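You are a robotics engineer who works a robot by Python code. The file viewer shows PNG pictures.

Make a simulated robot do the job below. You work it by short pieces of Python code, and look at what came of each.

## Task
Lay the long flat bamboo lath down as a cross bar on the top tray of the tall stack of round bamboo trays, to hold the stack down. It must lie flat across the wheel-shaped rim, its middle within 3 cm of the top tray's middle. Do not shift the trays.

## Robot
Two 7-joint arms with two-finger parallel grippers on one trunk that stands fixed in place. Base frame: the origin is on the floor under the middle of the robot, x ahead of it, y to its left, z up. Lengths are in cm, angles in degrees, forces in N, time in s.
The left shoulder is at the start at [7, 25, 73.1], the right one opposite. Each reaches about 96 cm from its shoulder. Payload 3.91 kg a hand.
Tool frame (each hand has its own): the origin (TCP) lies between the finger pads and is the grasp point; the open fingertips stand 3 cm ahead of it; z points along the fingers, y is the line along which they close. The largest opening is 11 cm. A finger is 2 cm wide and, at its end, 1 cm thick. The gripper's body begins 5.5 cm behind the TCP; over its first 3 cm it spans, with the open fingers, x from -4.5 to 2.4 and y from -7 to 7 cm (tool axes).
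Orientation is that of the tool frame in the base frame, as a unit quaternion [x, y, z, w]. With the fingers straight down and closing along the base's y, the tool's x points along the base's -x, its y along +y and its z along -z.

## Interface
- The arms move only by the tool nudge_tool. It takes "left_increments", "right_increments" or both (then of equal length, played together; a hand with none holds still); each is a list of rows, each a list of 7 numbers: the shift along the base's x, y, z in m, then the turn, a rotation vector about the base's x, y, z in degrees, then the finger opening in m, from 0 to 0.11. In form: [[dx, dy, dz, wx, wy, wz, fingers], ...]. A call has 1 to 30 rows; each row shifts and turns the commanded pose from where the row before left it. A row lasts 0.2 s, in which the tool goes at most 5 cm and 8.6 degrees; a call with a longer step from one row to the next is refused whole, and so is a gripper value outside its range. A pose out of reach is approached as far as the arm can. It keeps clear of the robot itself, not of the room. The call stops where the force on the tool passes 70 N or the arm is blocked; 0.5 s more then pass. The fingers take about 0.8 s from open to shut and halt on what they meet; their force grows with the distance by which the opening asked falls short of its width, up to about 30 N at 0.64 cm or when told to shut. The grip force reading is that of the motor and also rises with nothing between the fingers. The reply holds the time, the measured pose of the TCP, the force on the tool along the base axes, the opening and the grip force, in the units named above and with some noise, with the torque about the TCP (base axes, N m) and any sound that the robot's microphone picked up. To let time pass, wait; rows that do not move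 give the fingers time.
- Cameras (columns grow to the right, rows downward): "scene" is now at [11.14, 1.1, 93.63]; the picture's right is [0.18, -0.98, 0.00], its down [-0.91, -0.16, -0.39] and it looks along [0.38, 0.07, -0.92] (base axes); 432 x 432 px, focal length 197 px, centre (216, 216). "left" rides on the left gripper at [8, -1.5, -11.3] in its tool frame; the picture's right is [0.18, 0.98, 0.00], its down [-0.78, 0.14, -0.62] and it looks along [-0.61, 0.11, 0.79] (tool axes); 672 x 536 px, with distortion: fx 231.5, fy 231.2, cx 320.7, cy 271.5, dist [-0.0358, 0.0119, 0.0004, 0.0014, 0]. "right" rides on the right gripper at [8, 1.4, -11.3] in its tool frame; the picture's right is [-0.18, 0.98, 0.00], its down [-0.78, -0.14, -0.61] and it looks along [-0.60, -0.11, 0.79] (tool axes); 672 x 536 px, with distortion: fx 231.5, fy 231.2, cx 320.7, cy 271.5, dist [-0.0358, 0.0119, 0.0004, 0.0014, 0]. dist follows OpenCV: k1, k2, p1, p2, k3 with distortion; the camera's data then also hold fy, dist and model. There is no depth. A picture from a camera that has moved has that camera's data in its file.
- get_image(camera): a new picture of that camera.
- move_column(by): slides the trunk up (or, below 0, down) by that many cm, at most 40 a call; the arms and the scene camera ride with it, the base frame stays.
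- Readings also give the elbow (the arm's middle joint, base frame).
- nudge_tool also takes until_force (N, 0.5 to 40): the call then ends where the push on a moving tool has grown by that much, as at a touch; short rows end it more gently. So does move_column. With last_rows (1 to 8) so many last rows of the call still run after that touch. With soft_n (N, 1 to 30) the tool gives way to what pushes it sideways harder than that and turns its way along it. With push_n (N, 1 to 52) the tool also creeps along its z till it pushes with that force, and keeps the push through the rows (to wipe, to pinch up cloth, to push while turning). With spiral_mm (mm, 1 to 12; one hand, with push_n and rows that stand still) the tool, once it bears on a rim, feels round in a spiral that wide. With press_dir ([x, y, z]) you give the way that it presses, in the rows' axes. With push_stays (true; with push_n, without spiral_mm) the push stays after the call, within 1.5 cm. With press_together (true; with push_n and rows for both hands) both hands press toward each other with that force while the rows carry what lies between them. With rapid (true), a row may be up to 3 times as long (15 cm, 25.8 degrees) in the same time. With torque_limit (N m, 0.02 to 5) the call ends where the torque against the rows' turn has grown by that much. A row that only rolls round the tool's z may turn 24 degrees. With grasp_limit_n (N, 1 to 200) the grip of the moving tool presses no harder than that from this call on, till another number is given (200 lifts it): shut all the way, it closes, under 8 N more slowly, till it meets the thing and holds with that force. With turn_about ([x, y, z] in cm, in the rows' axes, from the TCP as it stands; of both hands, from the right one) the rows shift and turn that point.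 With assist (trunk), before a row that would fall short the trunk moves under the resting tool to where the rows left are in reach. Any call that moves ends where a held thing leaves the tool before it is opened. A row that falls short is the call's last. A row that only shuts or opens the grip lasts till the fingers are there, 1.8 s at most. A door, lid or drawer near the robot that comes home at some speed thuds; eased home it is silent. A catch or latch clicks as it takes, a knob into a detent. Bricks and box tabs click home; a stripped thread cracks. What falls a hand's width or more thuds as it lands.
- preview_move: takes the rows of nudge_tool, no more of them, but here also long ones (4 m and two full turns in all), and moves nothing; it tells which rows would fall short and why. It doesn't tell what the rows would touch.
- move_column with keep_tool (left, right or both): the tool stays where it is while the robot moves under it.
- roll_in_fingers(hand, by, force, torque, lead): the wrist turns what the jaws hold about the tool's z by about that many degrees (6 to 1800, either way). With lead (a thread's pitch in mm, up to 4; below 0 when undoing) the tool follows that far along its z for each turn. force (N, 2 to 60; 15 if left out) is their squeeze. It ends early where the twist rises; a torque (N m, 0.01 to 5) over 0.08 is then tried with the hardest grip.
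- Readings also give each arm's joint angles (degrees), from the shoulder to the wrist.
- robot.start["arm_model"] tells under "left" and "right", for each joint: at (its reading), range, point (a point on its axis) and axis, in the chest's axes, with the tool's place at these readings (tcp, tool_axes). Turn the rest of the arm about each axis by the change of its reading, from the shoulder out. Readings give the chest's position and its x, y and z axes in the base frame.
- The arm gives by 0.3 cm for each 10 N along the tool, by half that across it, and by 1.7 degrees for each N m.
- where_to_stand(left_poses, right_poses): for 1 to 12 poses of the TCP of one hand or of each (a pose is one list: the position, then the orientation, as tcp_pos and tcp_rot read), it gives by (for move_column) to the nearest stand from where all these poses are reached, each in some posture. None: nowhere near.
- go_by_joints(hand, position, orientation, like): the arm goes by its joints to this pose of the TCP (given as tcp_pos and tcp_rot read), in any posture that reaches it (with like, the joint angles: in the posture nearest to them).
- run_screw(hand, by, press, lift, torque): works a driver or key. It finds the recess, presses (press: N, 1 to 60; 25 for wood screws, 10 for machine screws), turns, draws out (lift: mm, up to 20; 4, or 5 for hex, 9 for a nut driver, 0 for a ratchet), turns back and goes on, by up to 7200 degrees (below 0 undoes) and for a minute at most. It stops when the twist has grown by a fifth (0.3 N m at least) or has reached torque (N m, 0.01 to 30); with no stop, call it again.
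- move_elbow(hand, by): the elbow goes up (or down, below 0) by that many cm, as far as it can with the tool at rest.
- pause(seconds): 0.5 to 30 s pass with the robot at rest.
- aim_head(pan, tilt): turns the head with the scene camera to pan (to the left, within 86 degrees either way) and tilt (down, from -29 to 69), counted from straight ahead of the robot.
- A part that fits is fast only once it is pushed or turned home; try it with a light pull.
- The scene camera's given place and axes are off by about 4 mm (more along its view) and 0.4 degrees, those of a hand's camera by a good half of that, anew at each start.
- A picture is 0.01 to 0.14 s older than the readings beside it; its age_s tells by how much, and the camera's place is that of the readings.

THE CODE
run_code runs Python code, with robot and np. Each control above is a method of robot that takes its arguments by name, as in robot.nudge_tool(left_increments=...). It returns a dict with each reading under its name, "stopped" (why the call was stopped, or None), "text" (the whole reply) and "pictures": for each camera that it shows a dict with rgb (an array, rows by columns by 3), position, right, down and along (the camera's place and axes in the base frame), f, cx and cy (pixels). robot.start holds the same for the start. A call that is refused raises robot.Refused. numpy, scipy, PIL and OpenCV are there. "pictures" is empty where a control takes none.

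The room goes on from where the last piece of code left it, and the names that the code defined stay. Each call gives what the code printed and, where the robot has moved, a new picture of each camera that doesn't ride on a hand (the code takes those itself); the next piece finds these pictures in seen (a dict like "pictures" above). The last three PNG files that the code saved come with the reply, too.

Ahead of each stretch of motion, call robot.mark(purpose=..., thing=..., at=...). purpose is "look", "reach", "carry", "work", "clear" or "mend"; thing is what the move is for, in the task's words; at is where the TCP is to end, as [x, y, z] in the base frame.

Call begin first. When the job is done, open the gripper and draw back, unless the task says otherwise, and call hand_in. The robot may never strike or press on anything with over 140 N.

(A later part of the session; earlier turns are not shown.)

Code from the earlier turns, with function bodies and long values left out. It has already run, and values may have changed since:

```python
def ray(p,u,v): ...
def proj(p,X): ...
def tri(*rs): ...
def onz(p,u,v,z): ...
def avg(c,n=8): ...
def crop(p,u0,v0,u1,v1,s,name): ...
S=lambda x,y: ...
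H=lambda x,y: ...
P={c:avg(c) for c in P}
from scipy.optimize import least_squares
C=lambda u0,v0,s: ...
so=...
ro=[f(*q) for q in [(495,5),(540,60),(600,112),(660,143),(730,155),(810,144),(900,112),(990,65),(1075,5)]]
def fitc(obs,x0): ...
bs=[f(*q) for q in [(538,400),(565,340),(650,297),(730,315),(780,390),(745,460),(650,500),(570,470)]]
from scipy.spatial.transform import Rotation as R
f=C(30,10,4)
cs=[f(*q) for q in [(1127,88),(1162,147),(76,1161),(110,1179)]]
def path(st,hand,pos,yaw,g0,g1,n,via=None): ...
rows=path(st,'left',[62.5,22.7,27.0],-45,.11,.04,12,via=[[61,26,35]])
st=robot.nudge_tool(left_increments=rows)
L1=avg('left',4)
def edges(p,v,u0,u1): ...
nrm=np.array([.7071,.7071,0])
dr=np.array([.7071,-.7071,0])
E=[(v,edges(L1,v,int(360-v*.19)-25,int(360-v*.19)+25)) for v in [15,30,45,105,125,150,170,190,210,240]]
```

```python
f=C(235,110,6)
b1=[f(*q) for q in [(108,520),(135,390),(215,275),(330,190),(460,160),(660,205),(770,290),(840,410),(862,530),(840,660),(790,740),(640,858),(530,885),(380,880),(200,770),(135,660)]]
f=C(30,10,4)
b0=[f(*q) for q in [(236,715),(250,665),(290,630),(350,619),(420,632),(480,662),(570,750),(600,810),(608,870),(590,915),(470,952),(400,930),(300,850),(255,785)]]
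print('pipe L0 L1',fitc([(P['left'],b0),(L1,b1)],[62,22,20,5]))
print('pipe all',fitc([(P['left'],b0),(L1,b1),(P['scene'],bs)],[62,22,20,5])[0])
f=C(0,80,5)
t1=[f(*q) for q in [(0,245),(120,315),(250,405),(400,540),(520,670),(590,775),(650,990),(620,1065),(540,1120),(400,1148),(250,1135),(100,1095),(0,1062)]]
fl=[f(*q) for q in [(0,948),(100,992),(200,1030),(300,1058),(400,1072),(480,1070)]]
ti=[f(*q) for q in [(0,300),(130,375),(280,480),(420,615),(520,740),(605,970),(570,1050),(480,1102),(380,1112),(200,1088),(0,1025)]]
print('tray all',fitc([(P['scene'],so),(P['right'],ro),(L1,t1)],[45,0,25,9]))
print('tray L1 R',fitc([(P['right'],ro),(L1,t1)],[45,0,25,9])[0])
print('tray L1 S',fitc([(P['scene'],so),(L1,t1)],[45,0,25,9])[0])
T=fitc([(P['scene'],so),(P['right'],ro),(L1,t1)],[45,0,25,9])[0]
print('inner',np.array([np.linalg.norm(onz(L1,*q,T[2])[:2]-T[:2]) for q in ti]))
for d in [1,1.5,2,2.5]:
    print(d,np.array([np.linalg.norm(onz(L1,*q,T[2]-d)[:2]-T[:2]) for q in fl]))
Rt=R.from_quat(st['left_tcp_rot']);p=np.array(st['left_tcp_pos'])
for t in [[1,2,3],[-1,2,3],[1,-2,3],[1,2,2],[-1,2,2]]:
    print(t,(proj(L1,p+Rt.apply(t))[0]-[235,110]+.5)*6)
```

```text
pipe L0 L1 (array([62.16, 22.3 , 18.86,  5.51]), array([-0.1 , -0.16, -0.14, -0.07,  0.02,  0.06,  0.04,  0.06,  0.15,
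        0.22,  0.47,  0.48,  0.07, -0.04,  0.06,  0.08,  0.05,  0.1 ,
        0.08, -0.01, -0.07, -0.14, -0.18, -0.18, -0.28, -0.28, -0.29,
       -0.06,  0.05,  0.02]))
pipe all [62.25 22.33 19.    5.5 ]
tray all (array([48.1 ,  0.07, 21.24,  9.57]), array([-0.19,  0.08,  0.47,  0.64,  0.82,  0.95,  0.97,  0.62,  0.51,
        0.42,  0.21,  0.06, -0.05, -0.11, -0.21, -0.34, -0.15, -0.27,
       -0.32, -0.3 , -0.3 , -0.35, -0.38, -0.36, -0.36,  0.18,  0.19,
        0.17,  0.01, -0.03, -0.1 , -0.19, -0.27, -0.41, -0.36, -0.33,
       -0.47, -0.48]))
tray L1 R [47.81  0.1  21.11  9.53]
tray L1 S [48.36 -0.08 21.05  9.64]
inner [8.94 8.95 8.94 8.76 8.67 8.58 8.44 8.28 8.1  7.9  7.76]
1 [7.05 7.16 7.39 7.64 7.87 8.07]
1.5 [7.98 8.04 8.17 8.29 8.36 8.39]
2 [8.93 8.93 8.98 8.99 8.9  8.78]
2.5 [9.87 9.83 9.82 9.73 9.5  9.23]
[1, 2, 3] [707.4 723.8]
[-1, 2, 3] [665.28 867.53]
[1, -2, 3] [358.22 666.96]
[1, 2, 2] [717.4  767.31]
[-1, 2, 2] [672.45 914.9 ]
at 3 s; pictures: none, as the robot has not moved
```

```python
def onpl(p,u,v,x):
    o,d=ray(p,u,v);n=np.array([-x[4],-x[5],1]);return o+d*((x[:3]-o)@n)/(d@n)
def fitt(obs,x0):
    def res(x):
        return [np.linalg.norm(onpl(p,*q,x)-x[:3])-x[3] for p,pts in obs for q in pts]
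    s=least_squares(res,x0);return s.x,np.array(s.fun)
np.set_printoptions(precision=3,suppress=True)
T,rs=fitt([(P['scene'],so),(P['right'],ro),(L1,t1)],[48,0,22,9.5,0,0]);print(T,rs)
print('binding',tri(ray(L1,*C(0,80,5)(598,860)),ray(P['scene'],*C(200,170,12)(283,190))))
print('inner',np.array([np.linalg.norm(onpl(L1,*q,T)-T[:3]) for q in ti]))
for d in [1,1.5,2,2.5,3]:
    T2=T.copy();T2[2]-=d
    print(d,np.array([np.linalg.norm(onpl(L1,*q,T2)-T2[:3]) for q in fl]))
# floor features as a check
for a,b in [((143,176),(272,100)),((146,140),(360,318)),((131,77),(324,272)),((338,211),(507,223)),((288,254),(497,319)),((143,176),(376,354)),((128,328),(440,505))]:
    print(tri(ray(P['left'],*H(*a)),ray(L1,*H(*b))))
```

```text
[48.227 -0.013 20.88   9.461  0.095  0.009] [ 0.041  0.26   0.476  0.416  0.487  0.603  0.706  0.534  0.569  0.508
  0.228 -0.035 -0.249 -0.277 -0.244 -0.198 -0.129 -0.214 -0.229 -0.205
 -0.219 -0.302 -0.376 -0.389 -0.421 -0.057 -0.015  0.044  0.044  0.195
  0.25   0.151 -0.112 -0.541 -0.698 -0.498 -0.22   0.113]
binding (array([54.876,  6.101, 21.534]), [0.48050255125182323, 0.48050255125182906])
inner [8.581 8.624 8.732 8.741 8.82  8.8   8.461 8.03  7.751 7.783 8.267]
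1 [7.726 7.495 7.407 7.423 7.549 7.785]
1.5 [8.725 8.424 8.229 8.093 8.017 8.058]
2 [9.729 9.369 9.082 8.812 8.552 8.408]
2.5 [10.737 10.325  9.957  9.569  9.143  8.824]
3 [11.748 11.288 10.849 10.356  9.78   9.298]
(array([49.288, 21.128, 21.667]), [0.9879065653299972, 0.9879065653299974])
(array([50.002,  5.588,  0.814]), [0.13592987054681602, 0.1359298705468188])
(array([46.547,  5.892,  0.364]), [0.16783225945442318, 0.16783225945441616])
(array([52.091, 18.64 , -0.072]), [0.16437496970304916, 0.1643749697030545])
(array([56.092, 13.66 ,  0.018]), [0.14123812832306315, 0.14123812832305702])
(array([52.357,  4.467,  1.023]), [0.12664339464781402, 0.1266433946478088])
(array([64.638, -2.071,  1.459]), [0.1903757267381387, 0.19037572673813236])
at 3 s; pictures: none, as the robot has not moved
```

```python
G=28.2*dr+59.95*nrm+np.array([0,0,21.25]);print(G)
robot.mark(purpose='reach',thing='long flat bamboo lath',at=[float(x) for x in G])
rows=path(st,'left',G,-45,.04,.032,6)
st=robot.nudge_tool(left_increments=rows)
print(st['stopped'],st['left_tcp_pos'],st['left_contact_force'])
if st['stopped'] is None and np.linalg.norm(st['left_contact_force'])<4:
    st=robot.nudge_tool(left_increments=[[0,0,0,0,0,0,0]],grasp_limit_n=18)
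print(st['text'])
L2=avg('left',4)
crop(L2,0,0,672,536,2,'l.png')
```

```text
[62.331 22.45  21.25 ]
None [62.38, 22.5, 21.5] [0.2, -0.2, 0.2]
time_s: 6.7
left_tcp_pos: [62.39, 22.54, 21.51]
left_tcp_rot: [0.383, 0.924, -0.002, -0.002]
left_contact_force: [0.9, 0.5, -0.1]
left_mean force: [0.18, 0.11, 0.23]
left_moment: [-0.02, 0.01, -0.01]
left_grip_width: 1.17
left_grasp_force: 16.6
left_joint angles: [38.4, 26.3, -50.9, 73.4, 44.9, -85.3, -12.1]
left_elbow: [30.59, 41.28, 45.2]
right_tcp_pos: [66.34, -20.1, 38.49]
right_tcp_rot: [0.0, 1.0, 0.0, 0.0]
right_contact_force: [-0.7, -0.3, -0.4]
right_mean force: [0.0, -0.16, -0.14]
right_moment: [0.02, 0.0, 0.0]
right_grip_width: 11.03
right_grasp_force: 0.0
right_joint angles: [80.0, 33.8, -97.2, 80.9, -96.6, 76.0, -131.5]
right_elbow: [41.01, -45.6, 66.81]
left joints allow a turn about the tool's z of: [170.0, -220.0]
trunk travel left (down, up): [-16.6, 77.4]
chest position: [0.26, -0.02, 73.07]
chest axes: [[1.0, 0.0, -0.0043], [0.0, 1.0, 0.0], [0.0043, 0.0, 1.0]]
head pan, tilt: [10.1, 67.0]
at 7 s; pictures: scene, l.png
```

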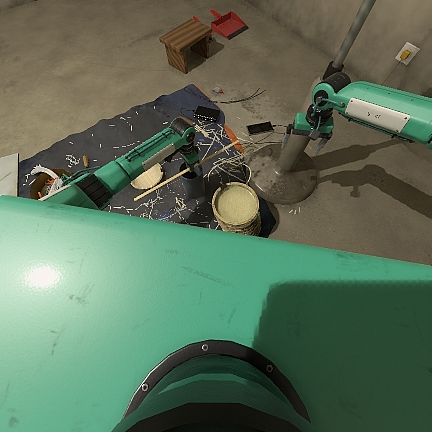

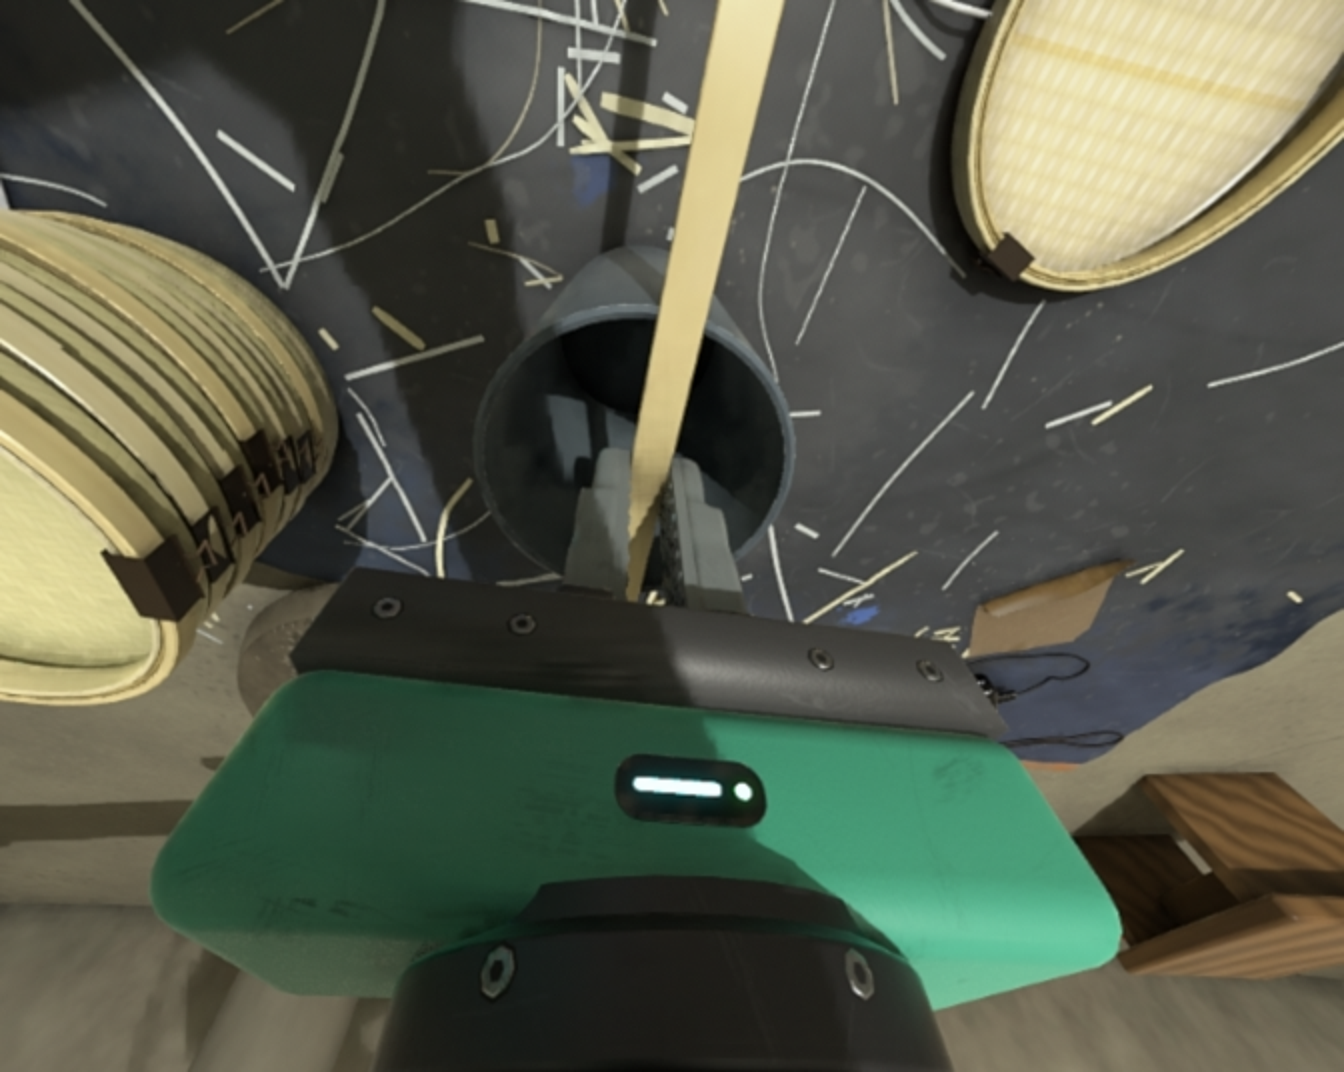

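```python
E2=[(v,edges(L2,v,int(375-v*.21)-35,int(375-v*.21)+35)) for v in [15,25,105,135,150,170,190,210]]
for z in [19.0,19.5,20.0]:
    w1=np.array([(onz(L1,e[1],v,z)-onz(L1,e[0],v,z))@nrm for v,e in E])
    w2=np.array([(onz(L2,e[1],v,z)-onz(L2,e[0],v,z))@nrm for v,e in E2])
    print(z,np.median(w1),np.median(w2))
print('binding corner',tri(ray(L1,*C(0,80,5)(612,797)),ray(L2,*H(143,559))),tri(ray(L1,*C(0,80,5)(660,938)),ray(L2,*H(178,622))))
crop(L2,260,190,400,320,7,'l.png')
rows=path(st,'left',[48.1,0,28.0],-62,0,0,16,via=[[62.4,22.5,32],[55,11,31]])
print(np.cumsum(np.array(rows)[:,:3],0)*100+st['left_tcp_pos'])
print(robot.preview_move(left_increments=rows)['text'])
```

```text
19.0 1.3172683457396381 1.3153150658107744
19.5 1.283000178576798 1.2678650273616072
20.0 1.248732011413955 1.2204149889124447
binding corner (array([54.168,  7.813, 21.343]), [0.17735472736319186, 0.17735472736318733]) (array([56.249,  5.92 , 21.622]), [0.19902339175170133, 0.1990233917516939])
[[62.388 22.534 21.859]
 [62.351 22.472 22.799]
 [62.21  22.246 24.128]
 [61.882 21.728 25.622]
 [61.3   20.812 27.073]
 [60.425 19.439 28.317]
 [59.257 17.608 29.246]
 [57.836 15.38  29.814]
 [56.235 12.866 30.029]
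 [54.549 10.213 29.946]
 [52.883  7.585 29.646]
 [51.341  5.147 29.224]
 [50.017  3.049 28.772]
 [48.992  1.42  28.375]
 [48.333  0.371 28.1  ]
 [48.1    0.    28.   ]]
every row is in reach
at 7 s; pictures: scene, l.png
```

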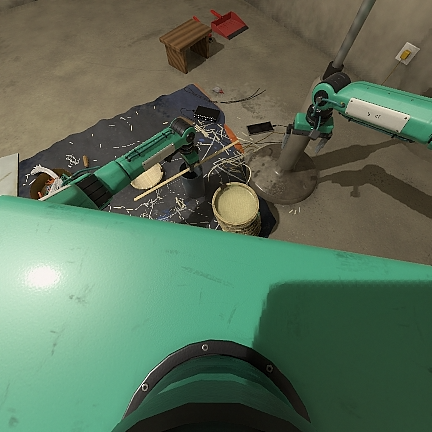

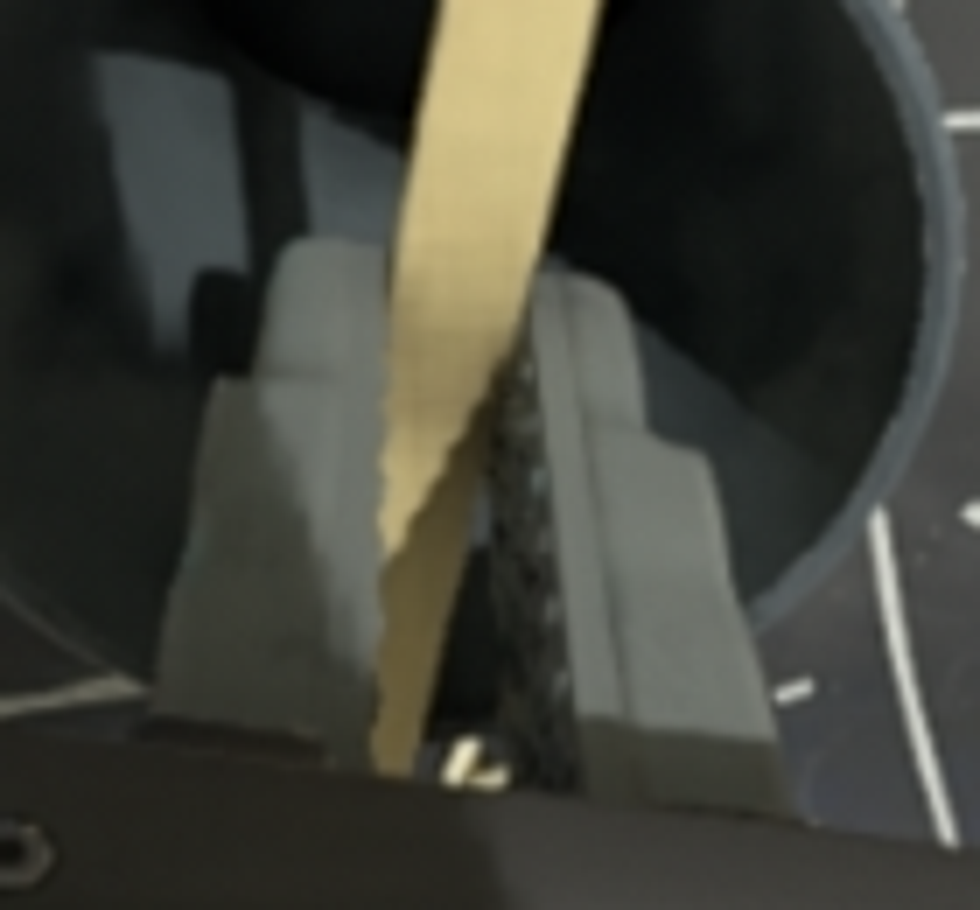

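```python
robot.mark(purpose='carry',thing='long flat bamboo lath',at=[48.1,0,27.5])
rows=path(st,'left',[48.1,0,27.5],-62,0,0,17,via=[[62.4,22.5,32],[55,11,31]])
st=robot.nudge_tool(left_increments=rows)
print(st['text'])
L3=avg('left',4);S3=avg('scene',6);R3=avg('right',4)
crop(L3,0,0,672,536,2,'l.png')
crop(S3,140,120,340,260,6,'s.png')
crop(R3,0,0,672,300,2,'r.png')
```

```text
time_s: 10.5
left_tcp_pos: [48.04, -0.01, 27.43]
left_tcp_rot: [0.513, 0.858, 0.0, 0.0]
left_contact_force: [0.1, 0.5, -0.2]
left_moment: [0.01, -0.03, 0.0]
left_grip_width: 1.17
left_grasp_force: 16.5
left_joint angles: [36.0, 13.5, -63.4, 95.4, 38.0, -99.7, 2.4]
left_elbow: [30.77, 32.38, 41.9]
right_tcp_pos: [66.34, -20.12, 38.48]
right_tcp_rot: [0.0, 1.0, 0.0, 0.0]
right_contact_force: [0.0, 1.4, -0.9]
right_moment: [-0.01, -0.01, 0.0]
right_grip_width: 11.03
right_grasp_force: 0.1
right_joint angles: [79.9, 33.7, -97.3, 80.9, -96.6, 76.0, -131.5]
right_elbow: [41.01, -45.6, 66.81]
left joints allow a turn about the tool's z of: [200.0, -150.0]
trunk travel left (down, up): [-16.6, 77.4]
chest position: [0.25, -0.07, 73.12]
chest axes: [[1.0, 0.0, -0.004], [0.0, 1.0, 0.0007], [0.004, -0.0007, 1.0]]
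head pan, tilt: [10.1, 67.0]
at 10 s; pictures: scene, l.png, s.png, r.png
```

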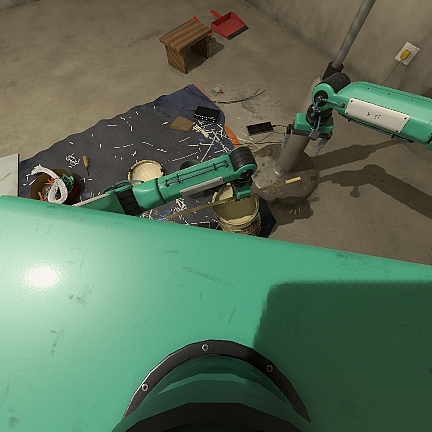

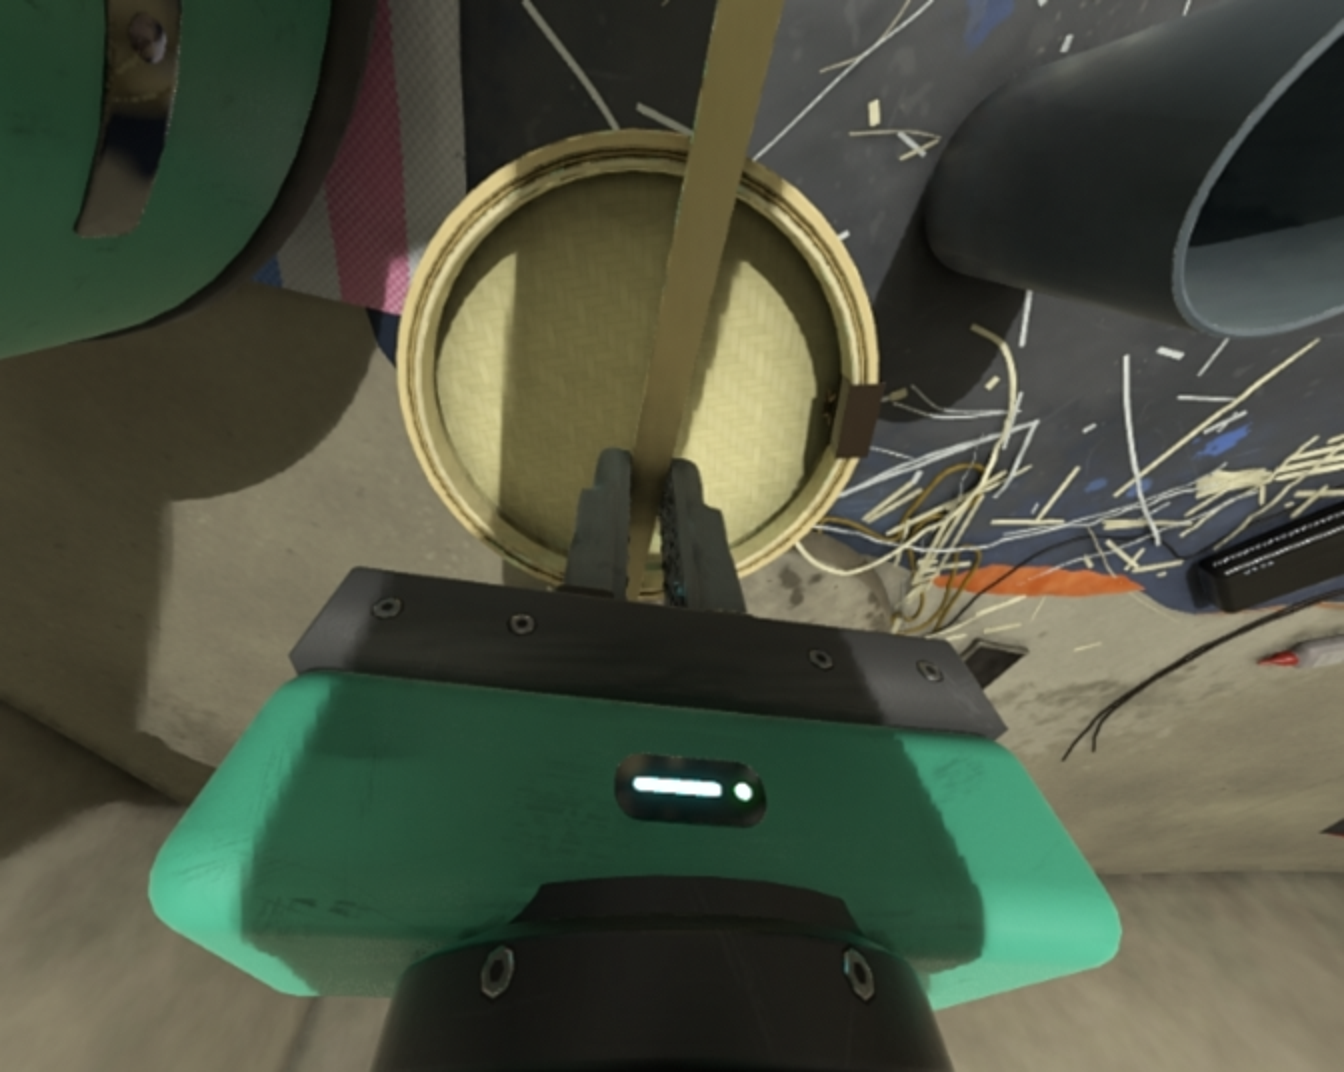

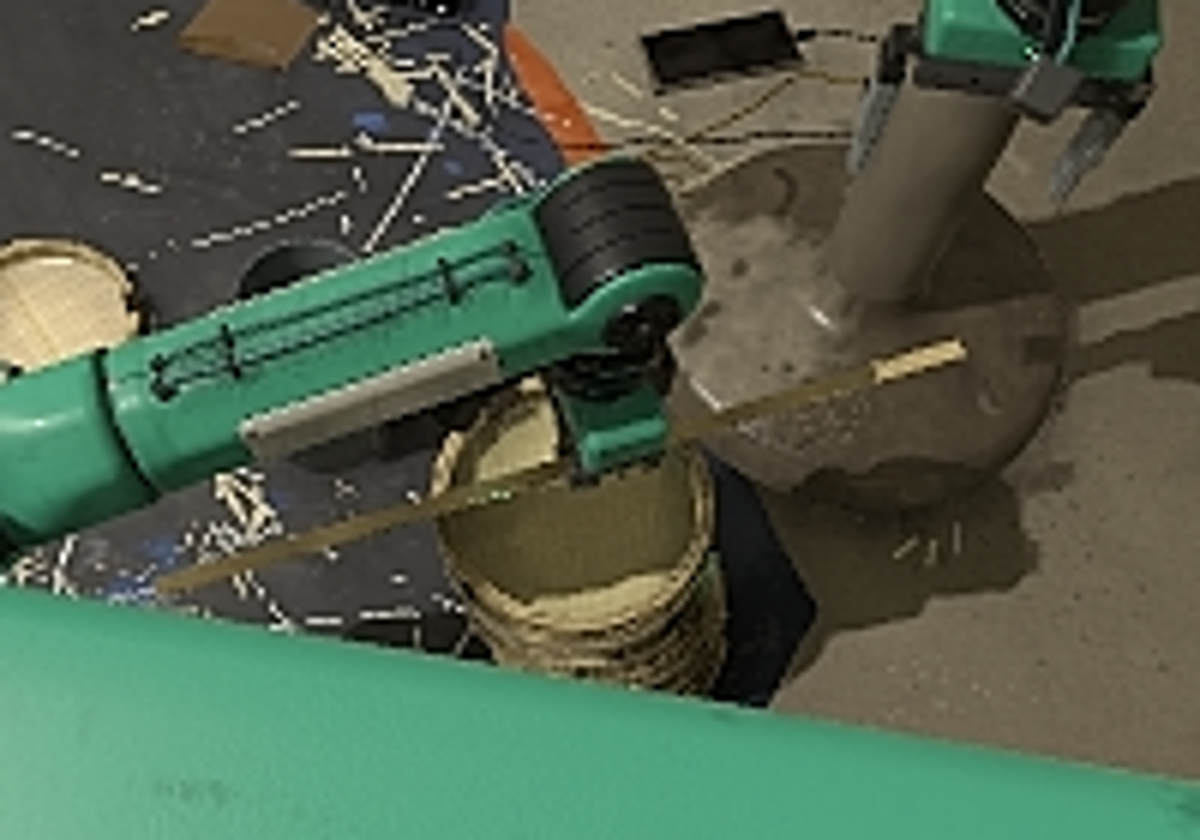

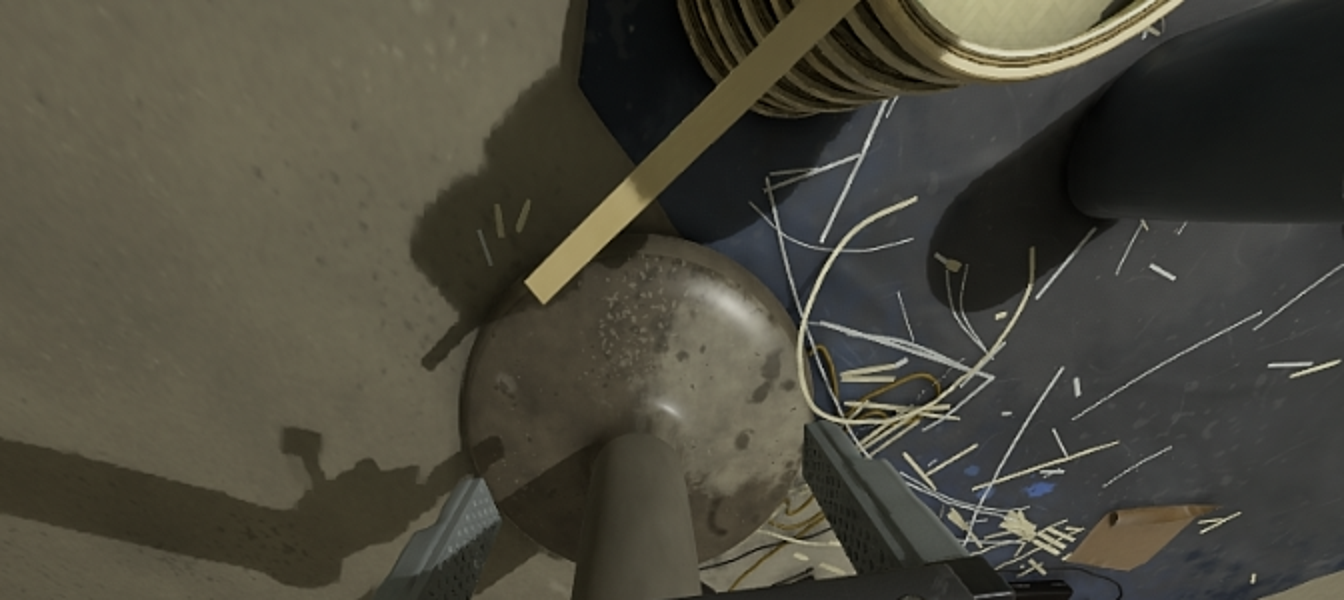

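```python
t3=[H(*q) for q in [(398,360),(408,290),(440,225),(490,175),(560,139),(630,128),(680,132),(770,168),(820,210),(860,270),(878,345),(855,470),(820,520),(770,562),(540,580),(480,540),(430,480),(405,420)]]
print(fitc([(L3,t3),(L1,t1)],[48,0,21,9.5]))
print(fitt([(L3,t3),(L1,t1),(P['right'],ro)],[48,0,21,9.5,0,0]))
print('bind',tri(ray(L1,*C(0,80,5)(612,797)),ray(L2,*H(143,559)),ray(L3,*H(884,384))),tri(ray(L1,*C(0,80,5)(660,938)),ray(L2,*H(178,622)),ray(L3,*H(868,457))))
f=C(140,120,6)
a=onz(S3,*f(160,586),25.3);b=onz(S3,*f(964,349),25.3);print(a,b,(a+b)/2,np.linalg.norm(a-b))
print(tri(ray(S3,*f(964,349)),ray(R3,*H(534,293))),onz(R3,*H(534,293),25.3))
```

```text
(array([47.928,  0.109, 21.102,  9.465]), array([-0.045,  0.019,  0.053,  0.035,  0.018, -0.016, -0.028, -0.052,
       -0.04 , -0.011, -0.055,  0.017,  0.005,  0.012,  0.075, -0.069,
       -0.071, -0.049,  0.086,  0.103,  0.092, -0.045, -0.037, -0.06 ,
       -0.013, -0.01 , -0.07 ,  0.056,  0.127, -0.007, -0.021]))
(array([47.869,  0.075, 21.029,  9.472,  0.018, -0.002]), array([-0.028,  0.022,  0.045,  0.022,  0.008, -0.017, -0.021, -0.024,
        0.002,  0.04 , -0.002,  0.037, -0.001, -0.022,  0.077, -0.041,
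       -0.035, -0.019, -0.014,  0.015,  0.029, -0.064, -0.005,  0.011,
        0.085,  0.057, -0.063, -0.   ,  0.065, -0.028, -0.003,  0.058,
       -0.03 , -0.039,  0.002,  0.019, -0.023, -0.05 , -0.026, -0.036]))
bind (array([54.114,  7.534, 21.115]), [0.148263420385502, 0.2136333314271038, 0.07154648167710241]) (array([56.233,  5.29 , 21.186]), [0.17641370313966792, 0.24477965214041925, 0.07399093501227268])
[35.641 24.449 25.3  ] [ 62.233 -24.934  25.3  ] [48.937 -0.243 25.3  ] 56.08741268793173
(array([ 60.925, -24.016,  27.076]), [0.23814135344904133, 0.23814135344904486]) [ 61.186 -24.194  25.3  ]
at 10 s; pictures: none, as the robot has not moved
```

```python
robot.mark(purpose='carry',thing='long flat bamboo lath',at=[47.9,0.1,23.6])
dz=[.4,.5,.5,.5,.45,.35,.25,.2]+[.12]*10
rows=[[(-.0014/5 if i<5 else 0),(.001/5 if i<5 else 0),-d/100,0,0,0,0] for i,d in enumerate(dz)]
st=robot.nudge_tool(left_increments=rows,until_force=2.0)
print(st['text'])
L4=avg('left',4);R4=avg('right',4)
crop(L4,0,0,672,536,2,'l.png')
crop(R4,0,0,672,300,2,'r.png')
```

```text
time_s: 14.2
left_tcp_pos: [48.13, 0.18, 23.41]
left_tcp_rot: [0.513, 0.858, 0.0, 0.0]
left_contact_force: [0.1, 0.1, 0.9]
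left_moment: [0.03, -0.01, -0.01]
left_grip_width: 1.17
left_grasp_force: 16.0
left_joint angles: [34.2, 13.3, -64.7, 91.3, 36.1, -94.9, 0.8]
left_elbow: [29.71, 32.44, 40.99]
right_tcp_pos: [66.34, -20.12, 38.47]
right_tcp_rot: [0.0, 1.0, 0.0, 0.0]
right_contact_force: [-0.6, -0.1, 0.2]
right_moment: [-0.04, -0.01, 0.0]
right_grip_width: 11.03
right_grasp_force: 0.0
right_joint angles: [79.9, 33.7, -97.3, 80.8, -96.6, 76.0, -131.5]
right_elbow: [41.01, -45.6, 66.81]
left joints allow a turn about the tool's z of: [190.0, -150.0]
trunk travel left (down, up): [-16.7, 77.3]
chest position: [0.24, -0.07, 73.12]
chest axes: [[1.0, 0.0, -0.004], [0.0, 1.0, 0.0007], [0.004, -0.0007, 1.0]]
head pan, tilt: [10.1, 67.0]
heard: snap
stopped in row 16 (left hand): the force on the tool changed by as much as was asked; the commanded pose now lies on the row's line, as far along as the tool got
at 14 s; pictures: scene, l.png, r.png
```

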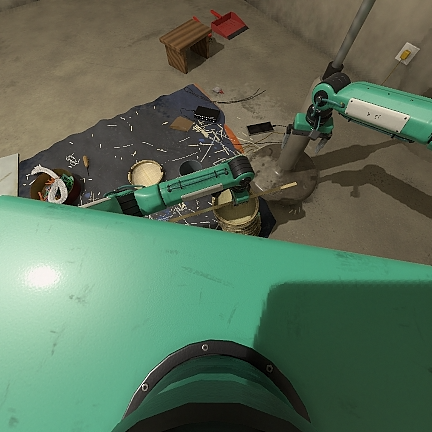

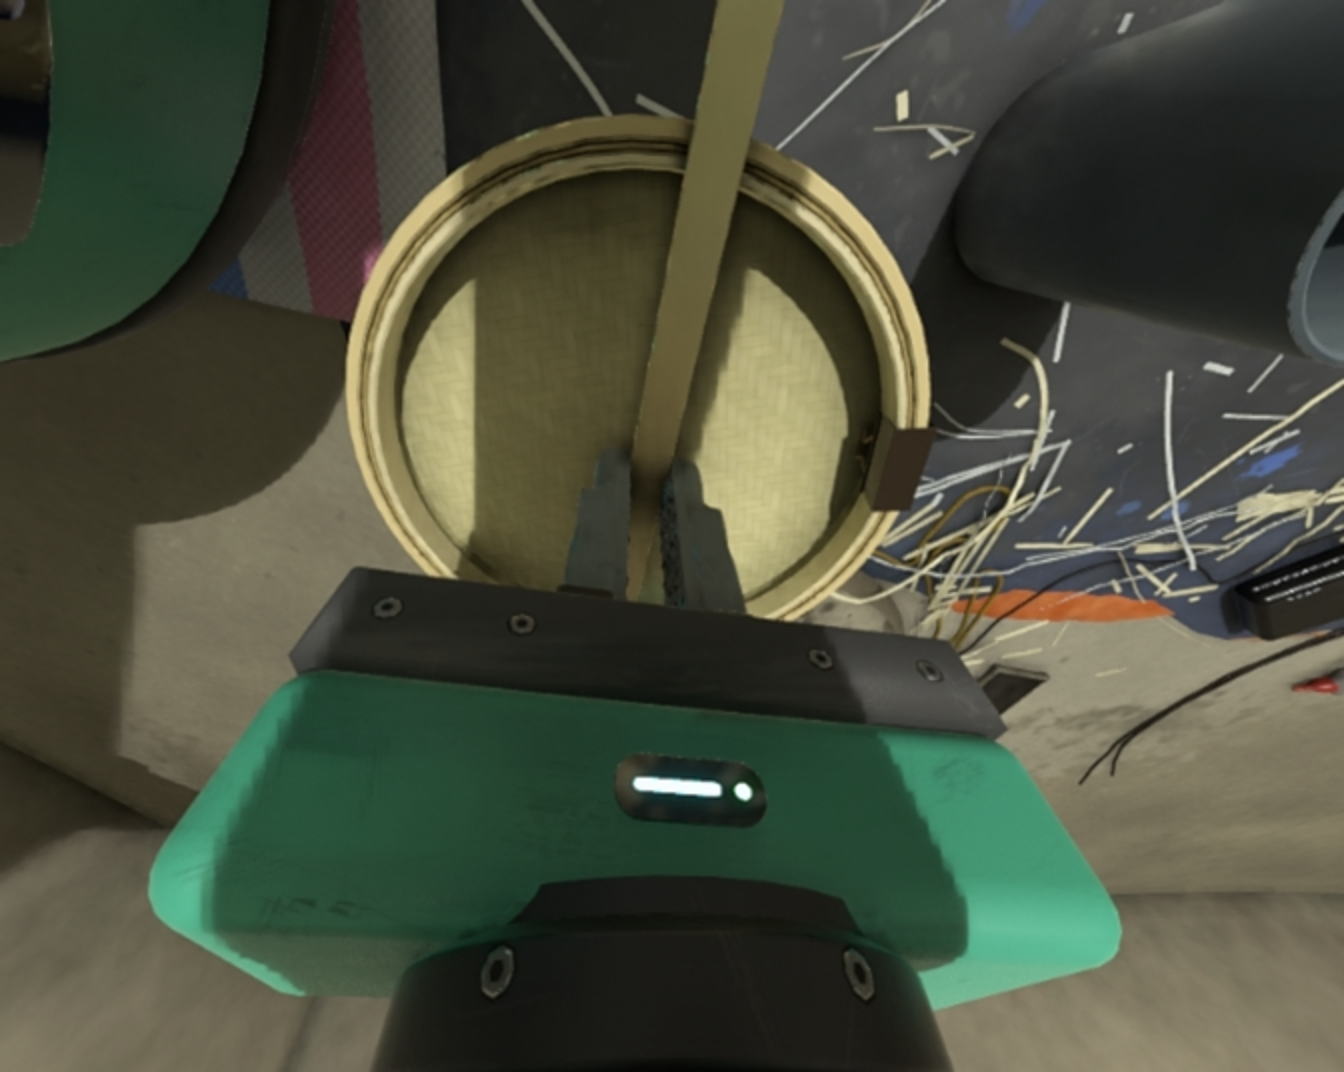

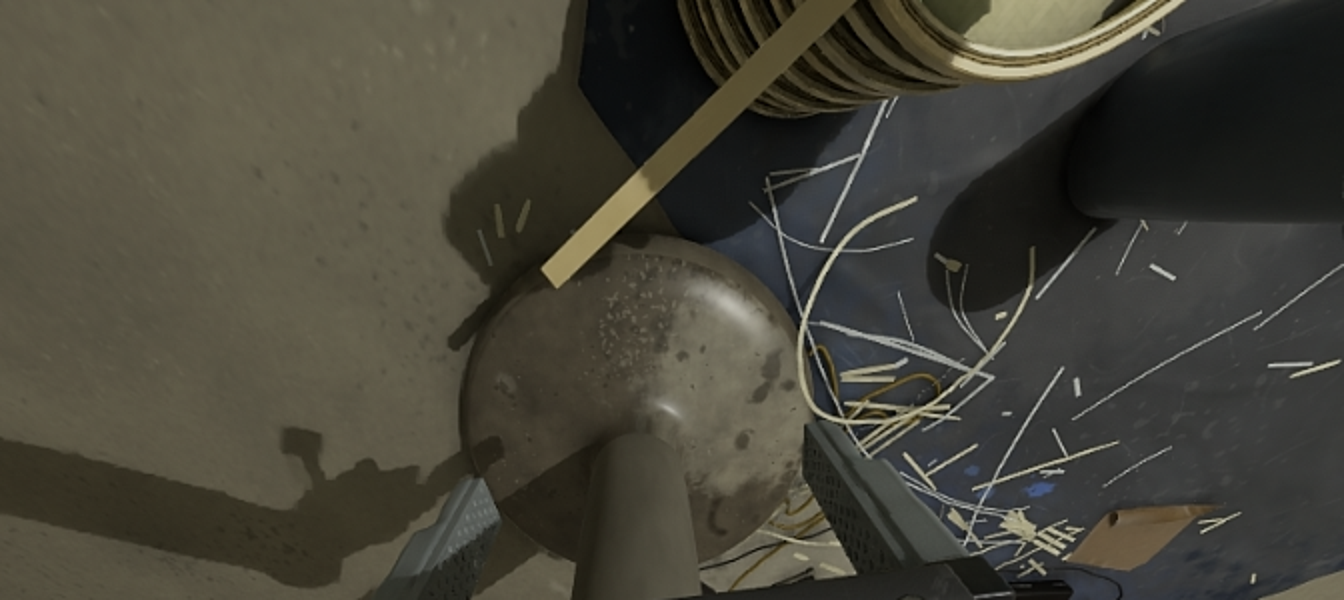

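```python
robot.mark(purpose='clear',thing='long flat bamboo lath',at=[50,8,39])
st=robot.nudge_tool(left_increments=[[0,0,0,0,0,0,.04]])
print(st['text'])
if st['left_grip_width']>3:
    rows=path(st,'left',[50,8,39],None,.04,.06,12,via=[[48.13,.18,31],[48.13,.18,36]])
    st=robot.nudge_tool(left_increments=rows)
    print(st['text'])
L5=avg('left',4);S5=avg('scene',6);R5=avg('right',4)
crop(L5,0,0,672,536,2,'l.png')
crop(S5,140,120,340,260,6,'s.png')
crop(R5,0,0,672,300,2,'r.png')
```

```text
time_s: 14.8
left_tcp_pos: [47.97, 0.18, 23.52]
left_tcp_rot: [0.513, 0.858, 0.001, 0.0]
left_contact_force: [0.8, 0.8, -0.1]
left_mean force: [0.21, 0.12, -0.28]
left_moment: [-0.01, -0.01, 0.0]
left_grip_width: 4.0
left_grasp_force: 0.2
left_joint angles: [34.2, 13.3, -64.7, 91.3, 36.1, -95.0, 0.9]
left_elbow: [29.71, 32.44, 40.99]
right_tcp_pos: [66.34, -20.12, 38.48]
right_tcp_rot: [0.0, 1.0, 0.0, 0.0]
right_contact_force: [0.2, 0.7, 0.6]
right_mean force: [0.38, 0.31, 0.3]
right_moment: [0.01, 0.02, 0.0]
right_grip_width: 11.03
right_grasp_force: 0.0
right_joint angles: [79.9, 33.7, -97.3, 80.9, -96.6, 76.0, -131.5]
right_elbow: [41.01, -45.6, 66.81]
left joints allow a turn about the tool's z of: [190.0, -150.0]
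trunk travel left (down, up): [-16.7, 77.3]
chest position: [0.24, -0.07, 73.12]
chest axes: [[1.0, 0.0, -0.004], [0.0, 1.0, 0.0007], [0.004, -0.0007, 1.0]]
head pan, tilt: [10.1, 67.0]
heard: snap
time_s: 17.6
left_tcp_pos: [50.07, 7.95, 38.91]
left_tcp_rot: [0.515, 0.857, 0.002, 0.001]
left_contact_force: [-0.7, 0.4, -0.3]
left_moment: [-0.02, -0.01, -0.02]
left_grip_width: 5.81
left_grasp_force: 0.1
left_joint angles: [51.8, 27.3, -67.2, 108.2, 58.2, -102.3, 8.6]
left_elbow: [36.07, 41.83, 51.38]
right_tcp_pos: [66.34, -20.11, 38.48]
right_tcp_rot: [0.0, 1.0, 0.0, 0.0]
right_contact_force: [0.1, 0.5, 0.1]
right_moment: [-0.02, -0.01, -0.02]
right_grip_width: 11.03
right_grasp_force: 0.0
right_joint angles: [79.9, 33.7, -97.3, 80.9, -96.6, 76.0, -131.5]
right_elbow: [41.01, -45.6, 66.81]
left joints allow a turn about the tool's z of: [190.0, -170.0]
trunk travel left (down, up): [-16.7, 77.3]
chest position: [0.37, -0.07, 73.09]
chest axes: [[1.0, 0.0, -0.0042], [0.0, 1.0, 0.0003], [0.0042, -0.0003, 1.0]]
head pan, tilt: [10.1, 67.0]
at 18 s; pictures: scene, l.png, s.png, r.png
```

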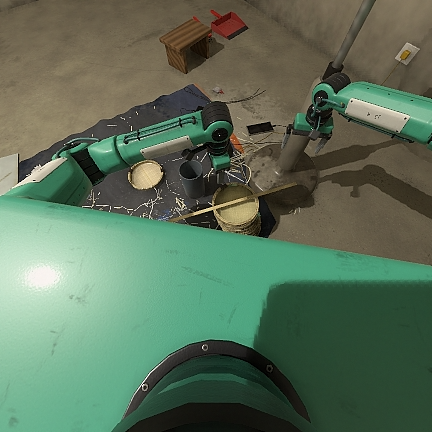

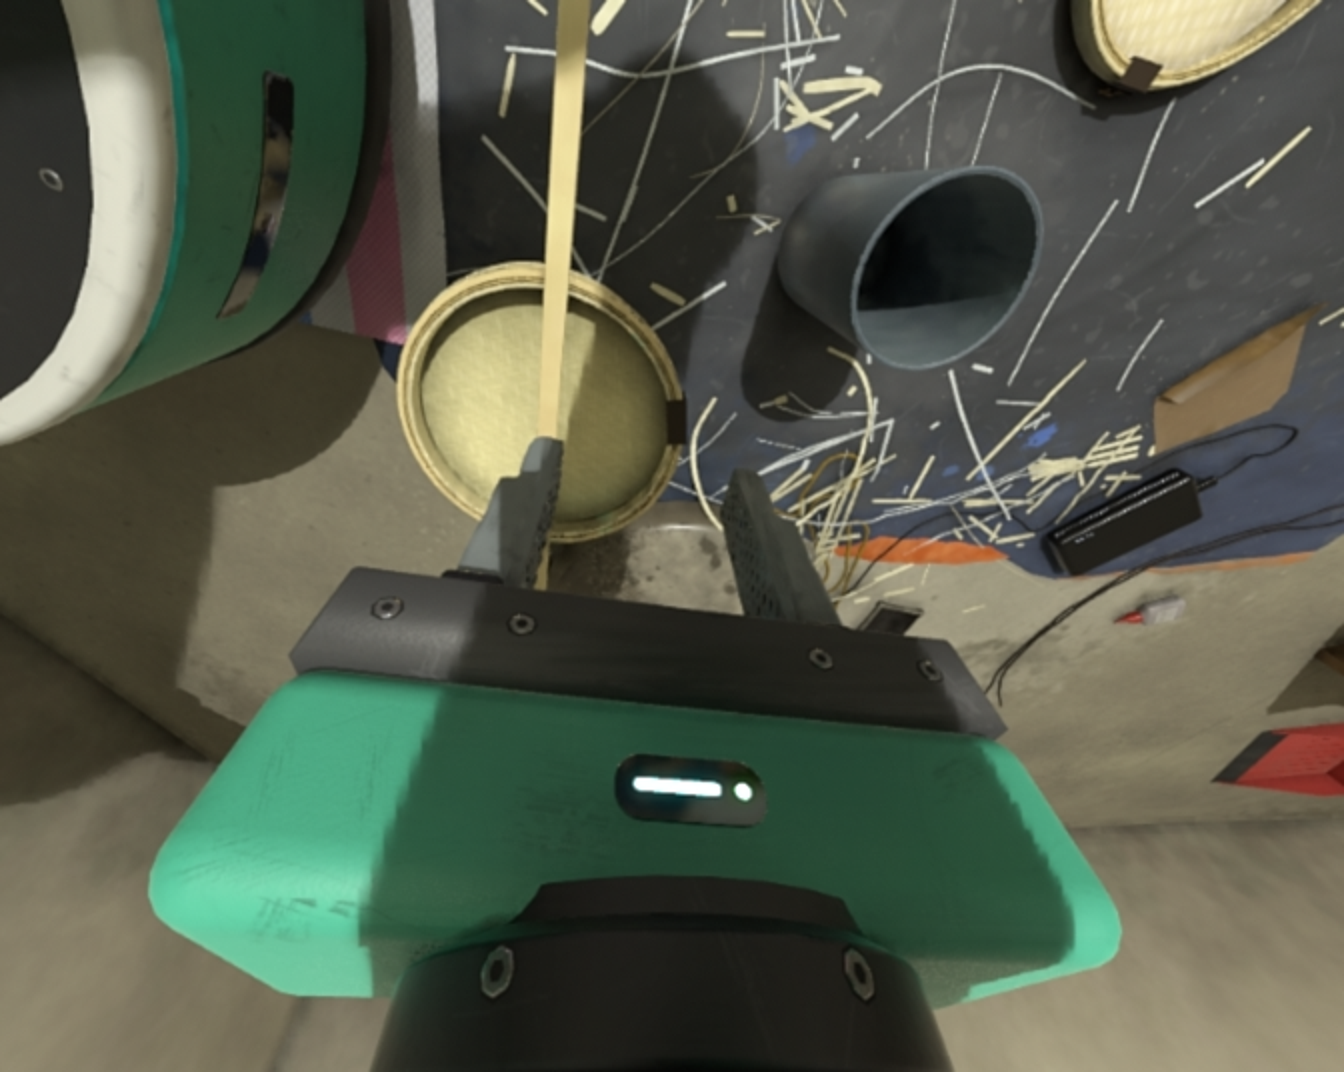

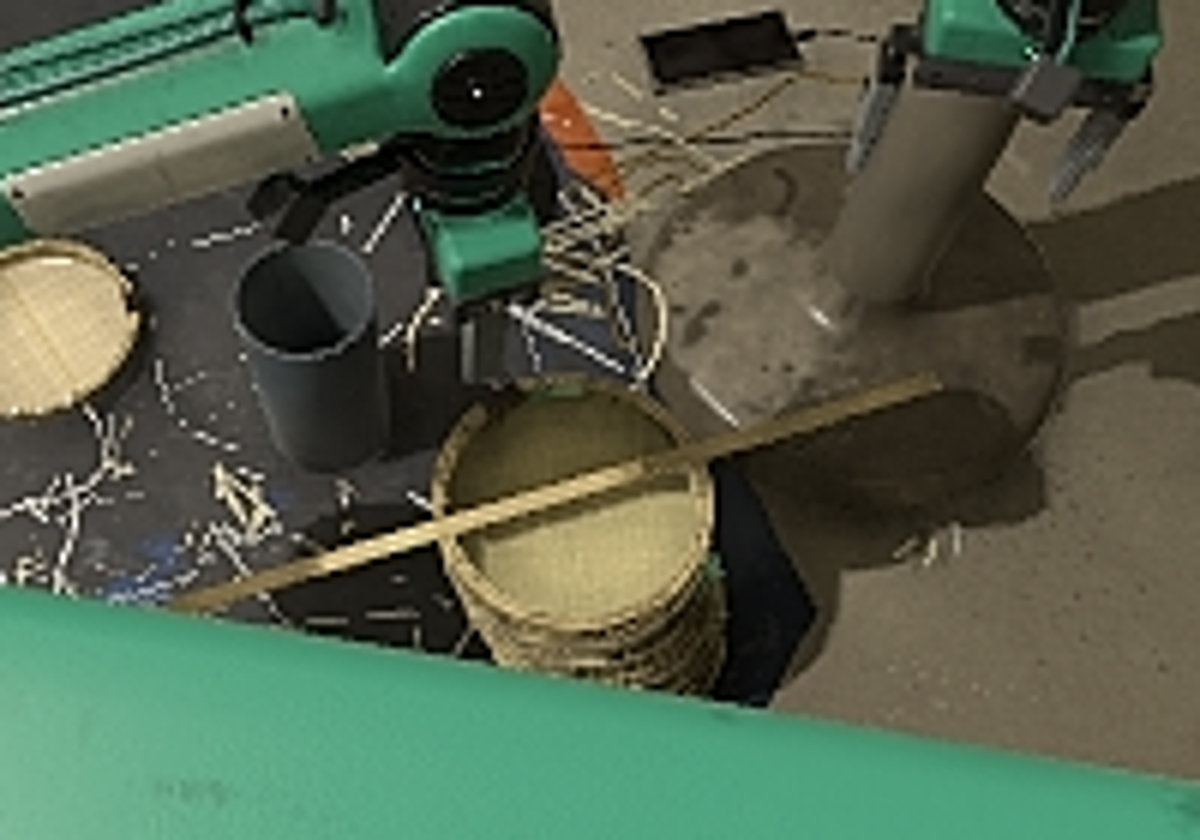

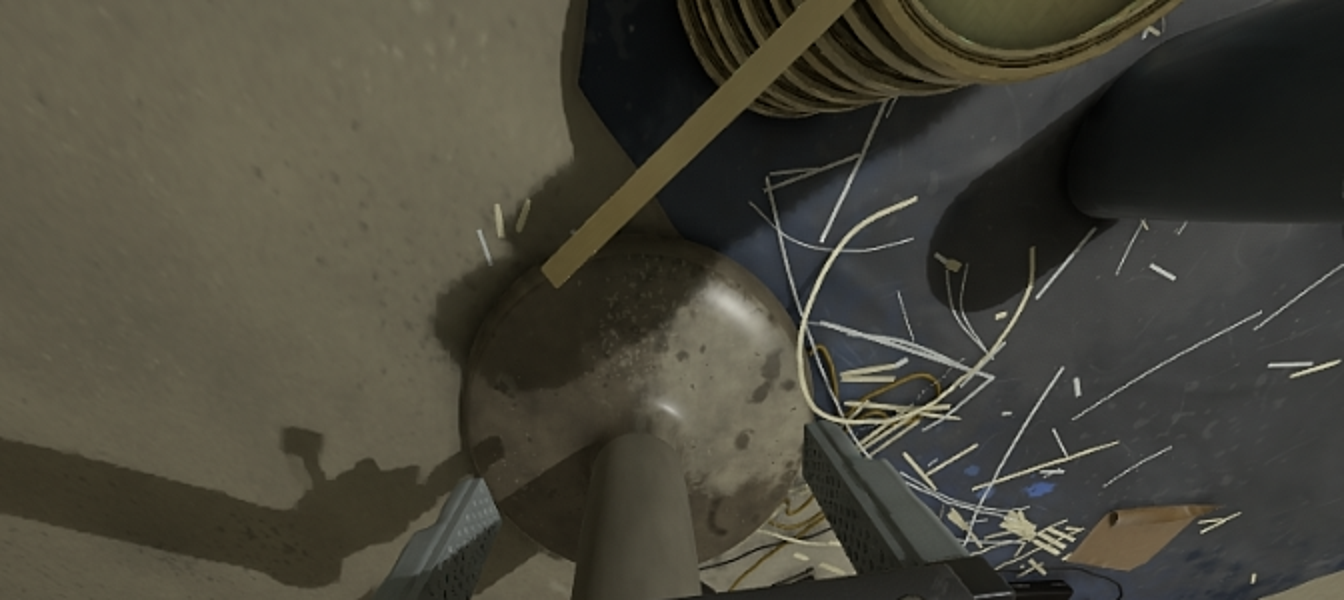

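```python
f=C(140,120,6)
b=onz(S5,*f(940,380),21.3);a=onz(S5,*f(200,600),21.3);u=(a-b)/np.linalg.norm(a-b)
rim=np.array([onz(S5,*q,21.1) for q in so]);c=(rim.max(0)+rim.min(0))/2
print('scene: lath middle',b+u*28.05,'tray middle',c)
print('right cam: lath middle',onz(R5,*H(549,278),21.3)+u*27.9,'tray (47.9,0.1)')
t5=[H(*q) for q in [(397,385),(410,330),(450,284),(520,261),(600,281),(655,330),(682,390),(665,485),(620,528),(570,542),(460,508),(412,450)]]
print('rim radius about old centre',np.array([np.linalg.norm(onz(L5,*q,21.1)[:2]-[47.93,.11]) for q in t5]))
```

```text
scene: lath middle [48.985 -0.109 21.3  ] tray middle [48.699 -0.205 21.1  ]
right cam: lath middle [47.885  0.476 21.3  ] tray (47.9,0.1)
rim radius about old centre [9.492 9.545 9.647 9.764 9.721 9.575 9.456 9.344 9.596 9.679 9.599 9.519]
at 18 s; pictures: none, as the robot has not moved
```

Request:
hand_in()

```text
Handed in.
```

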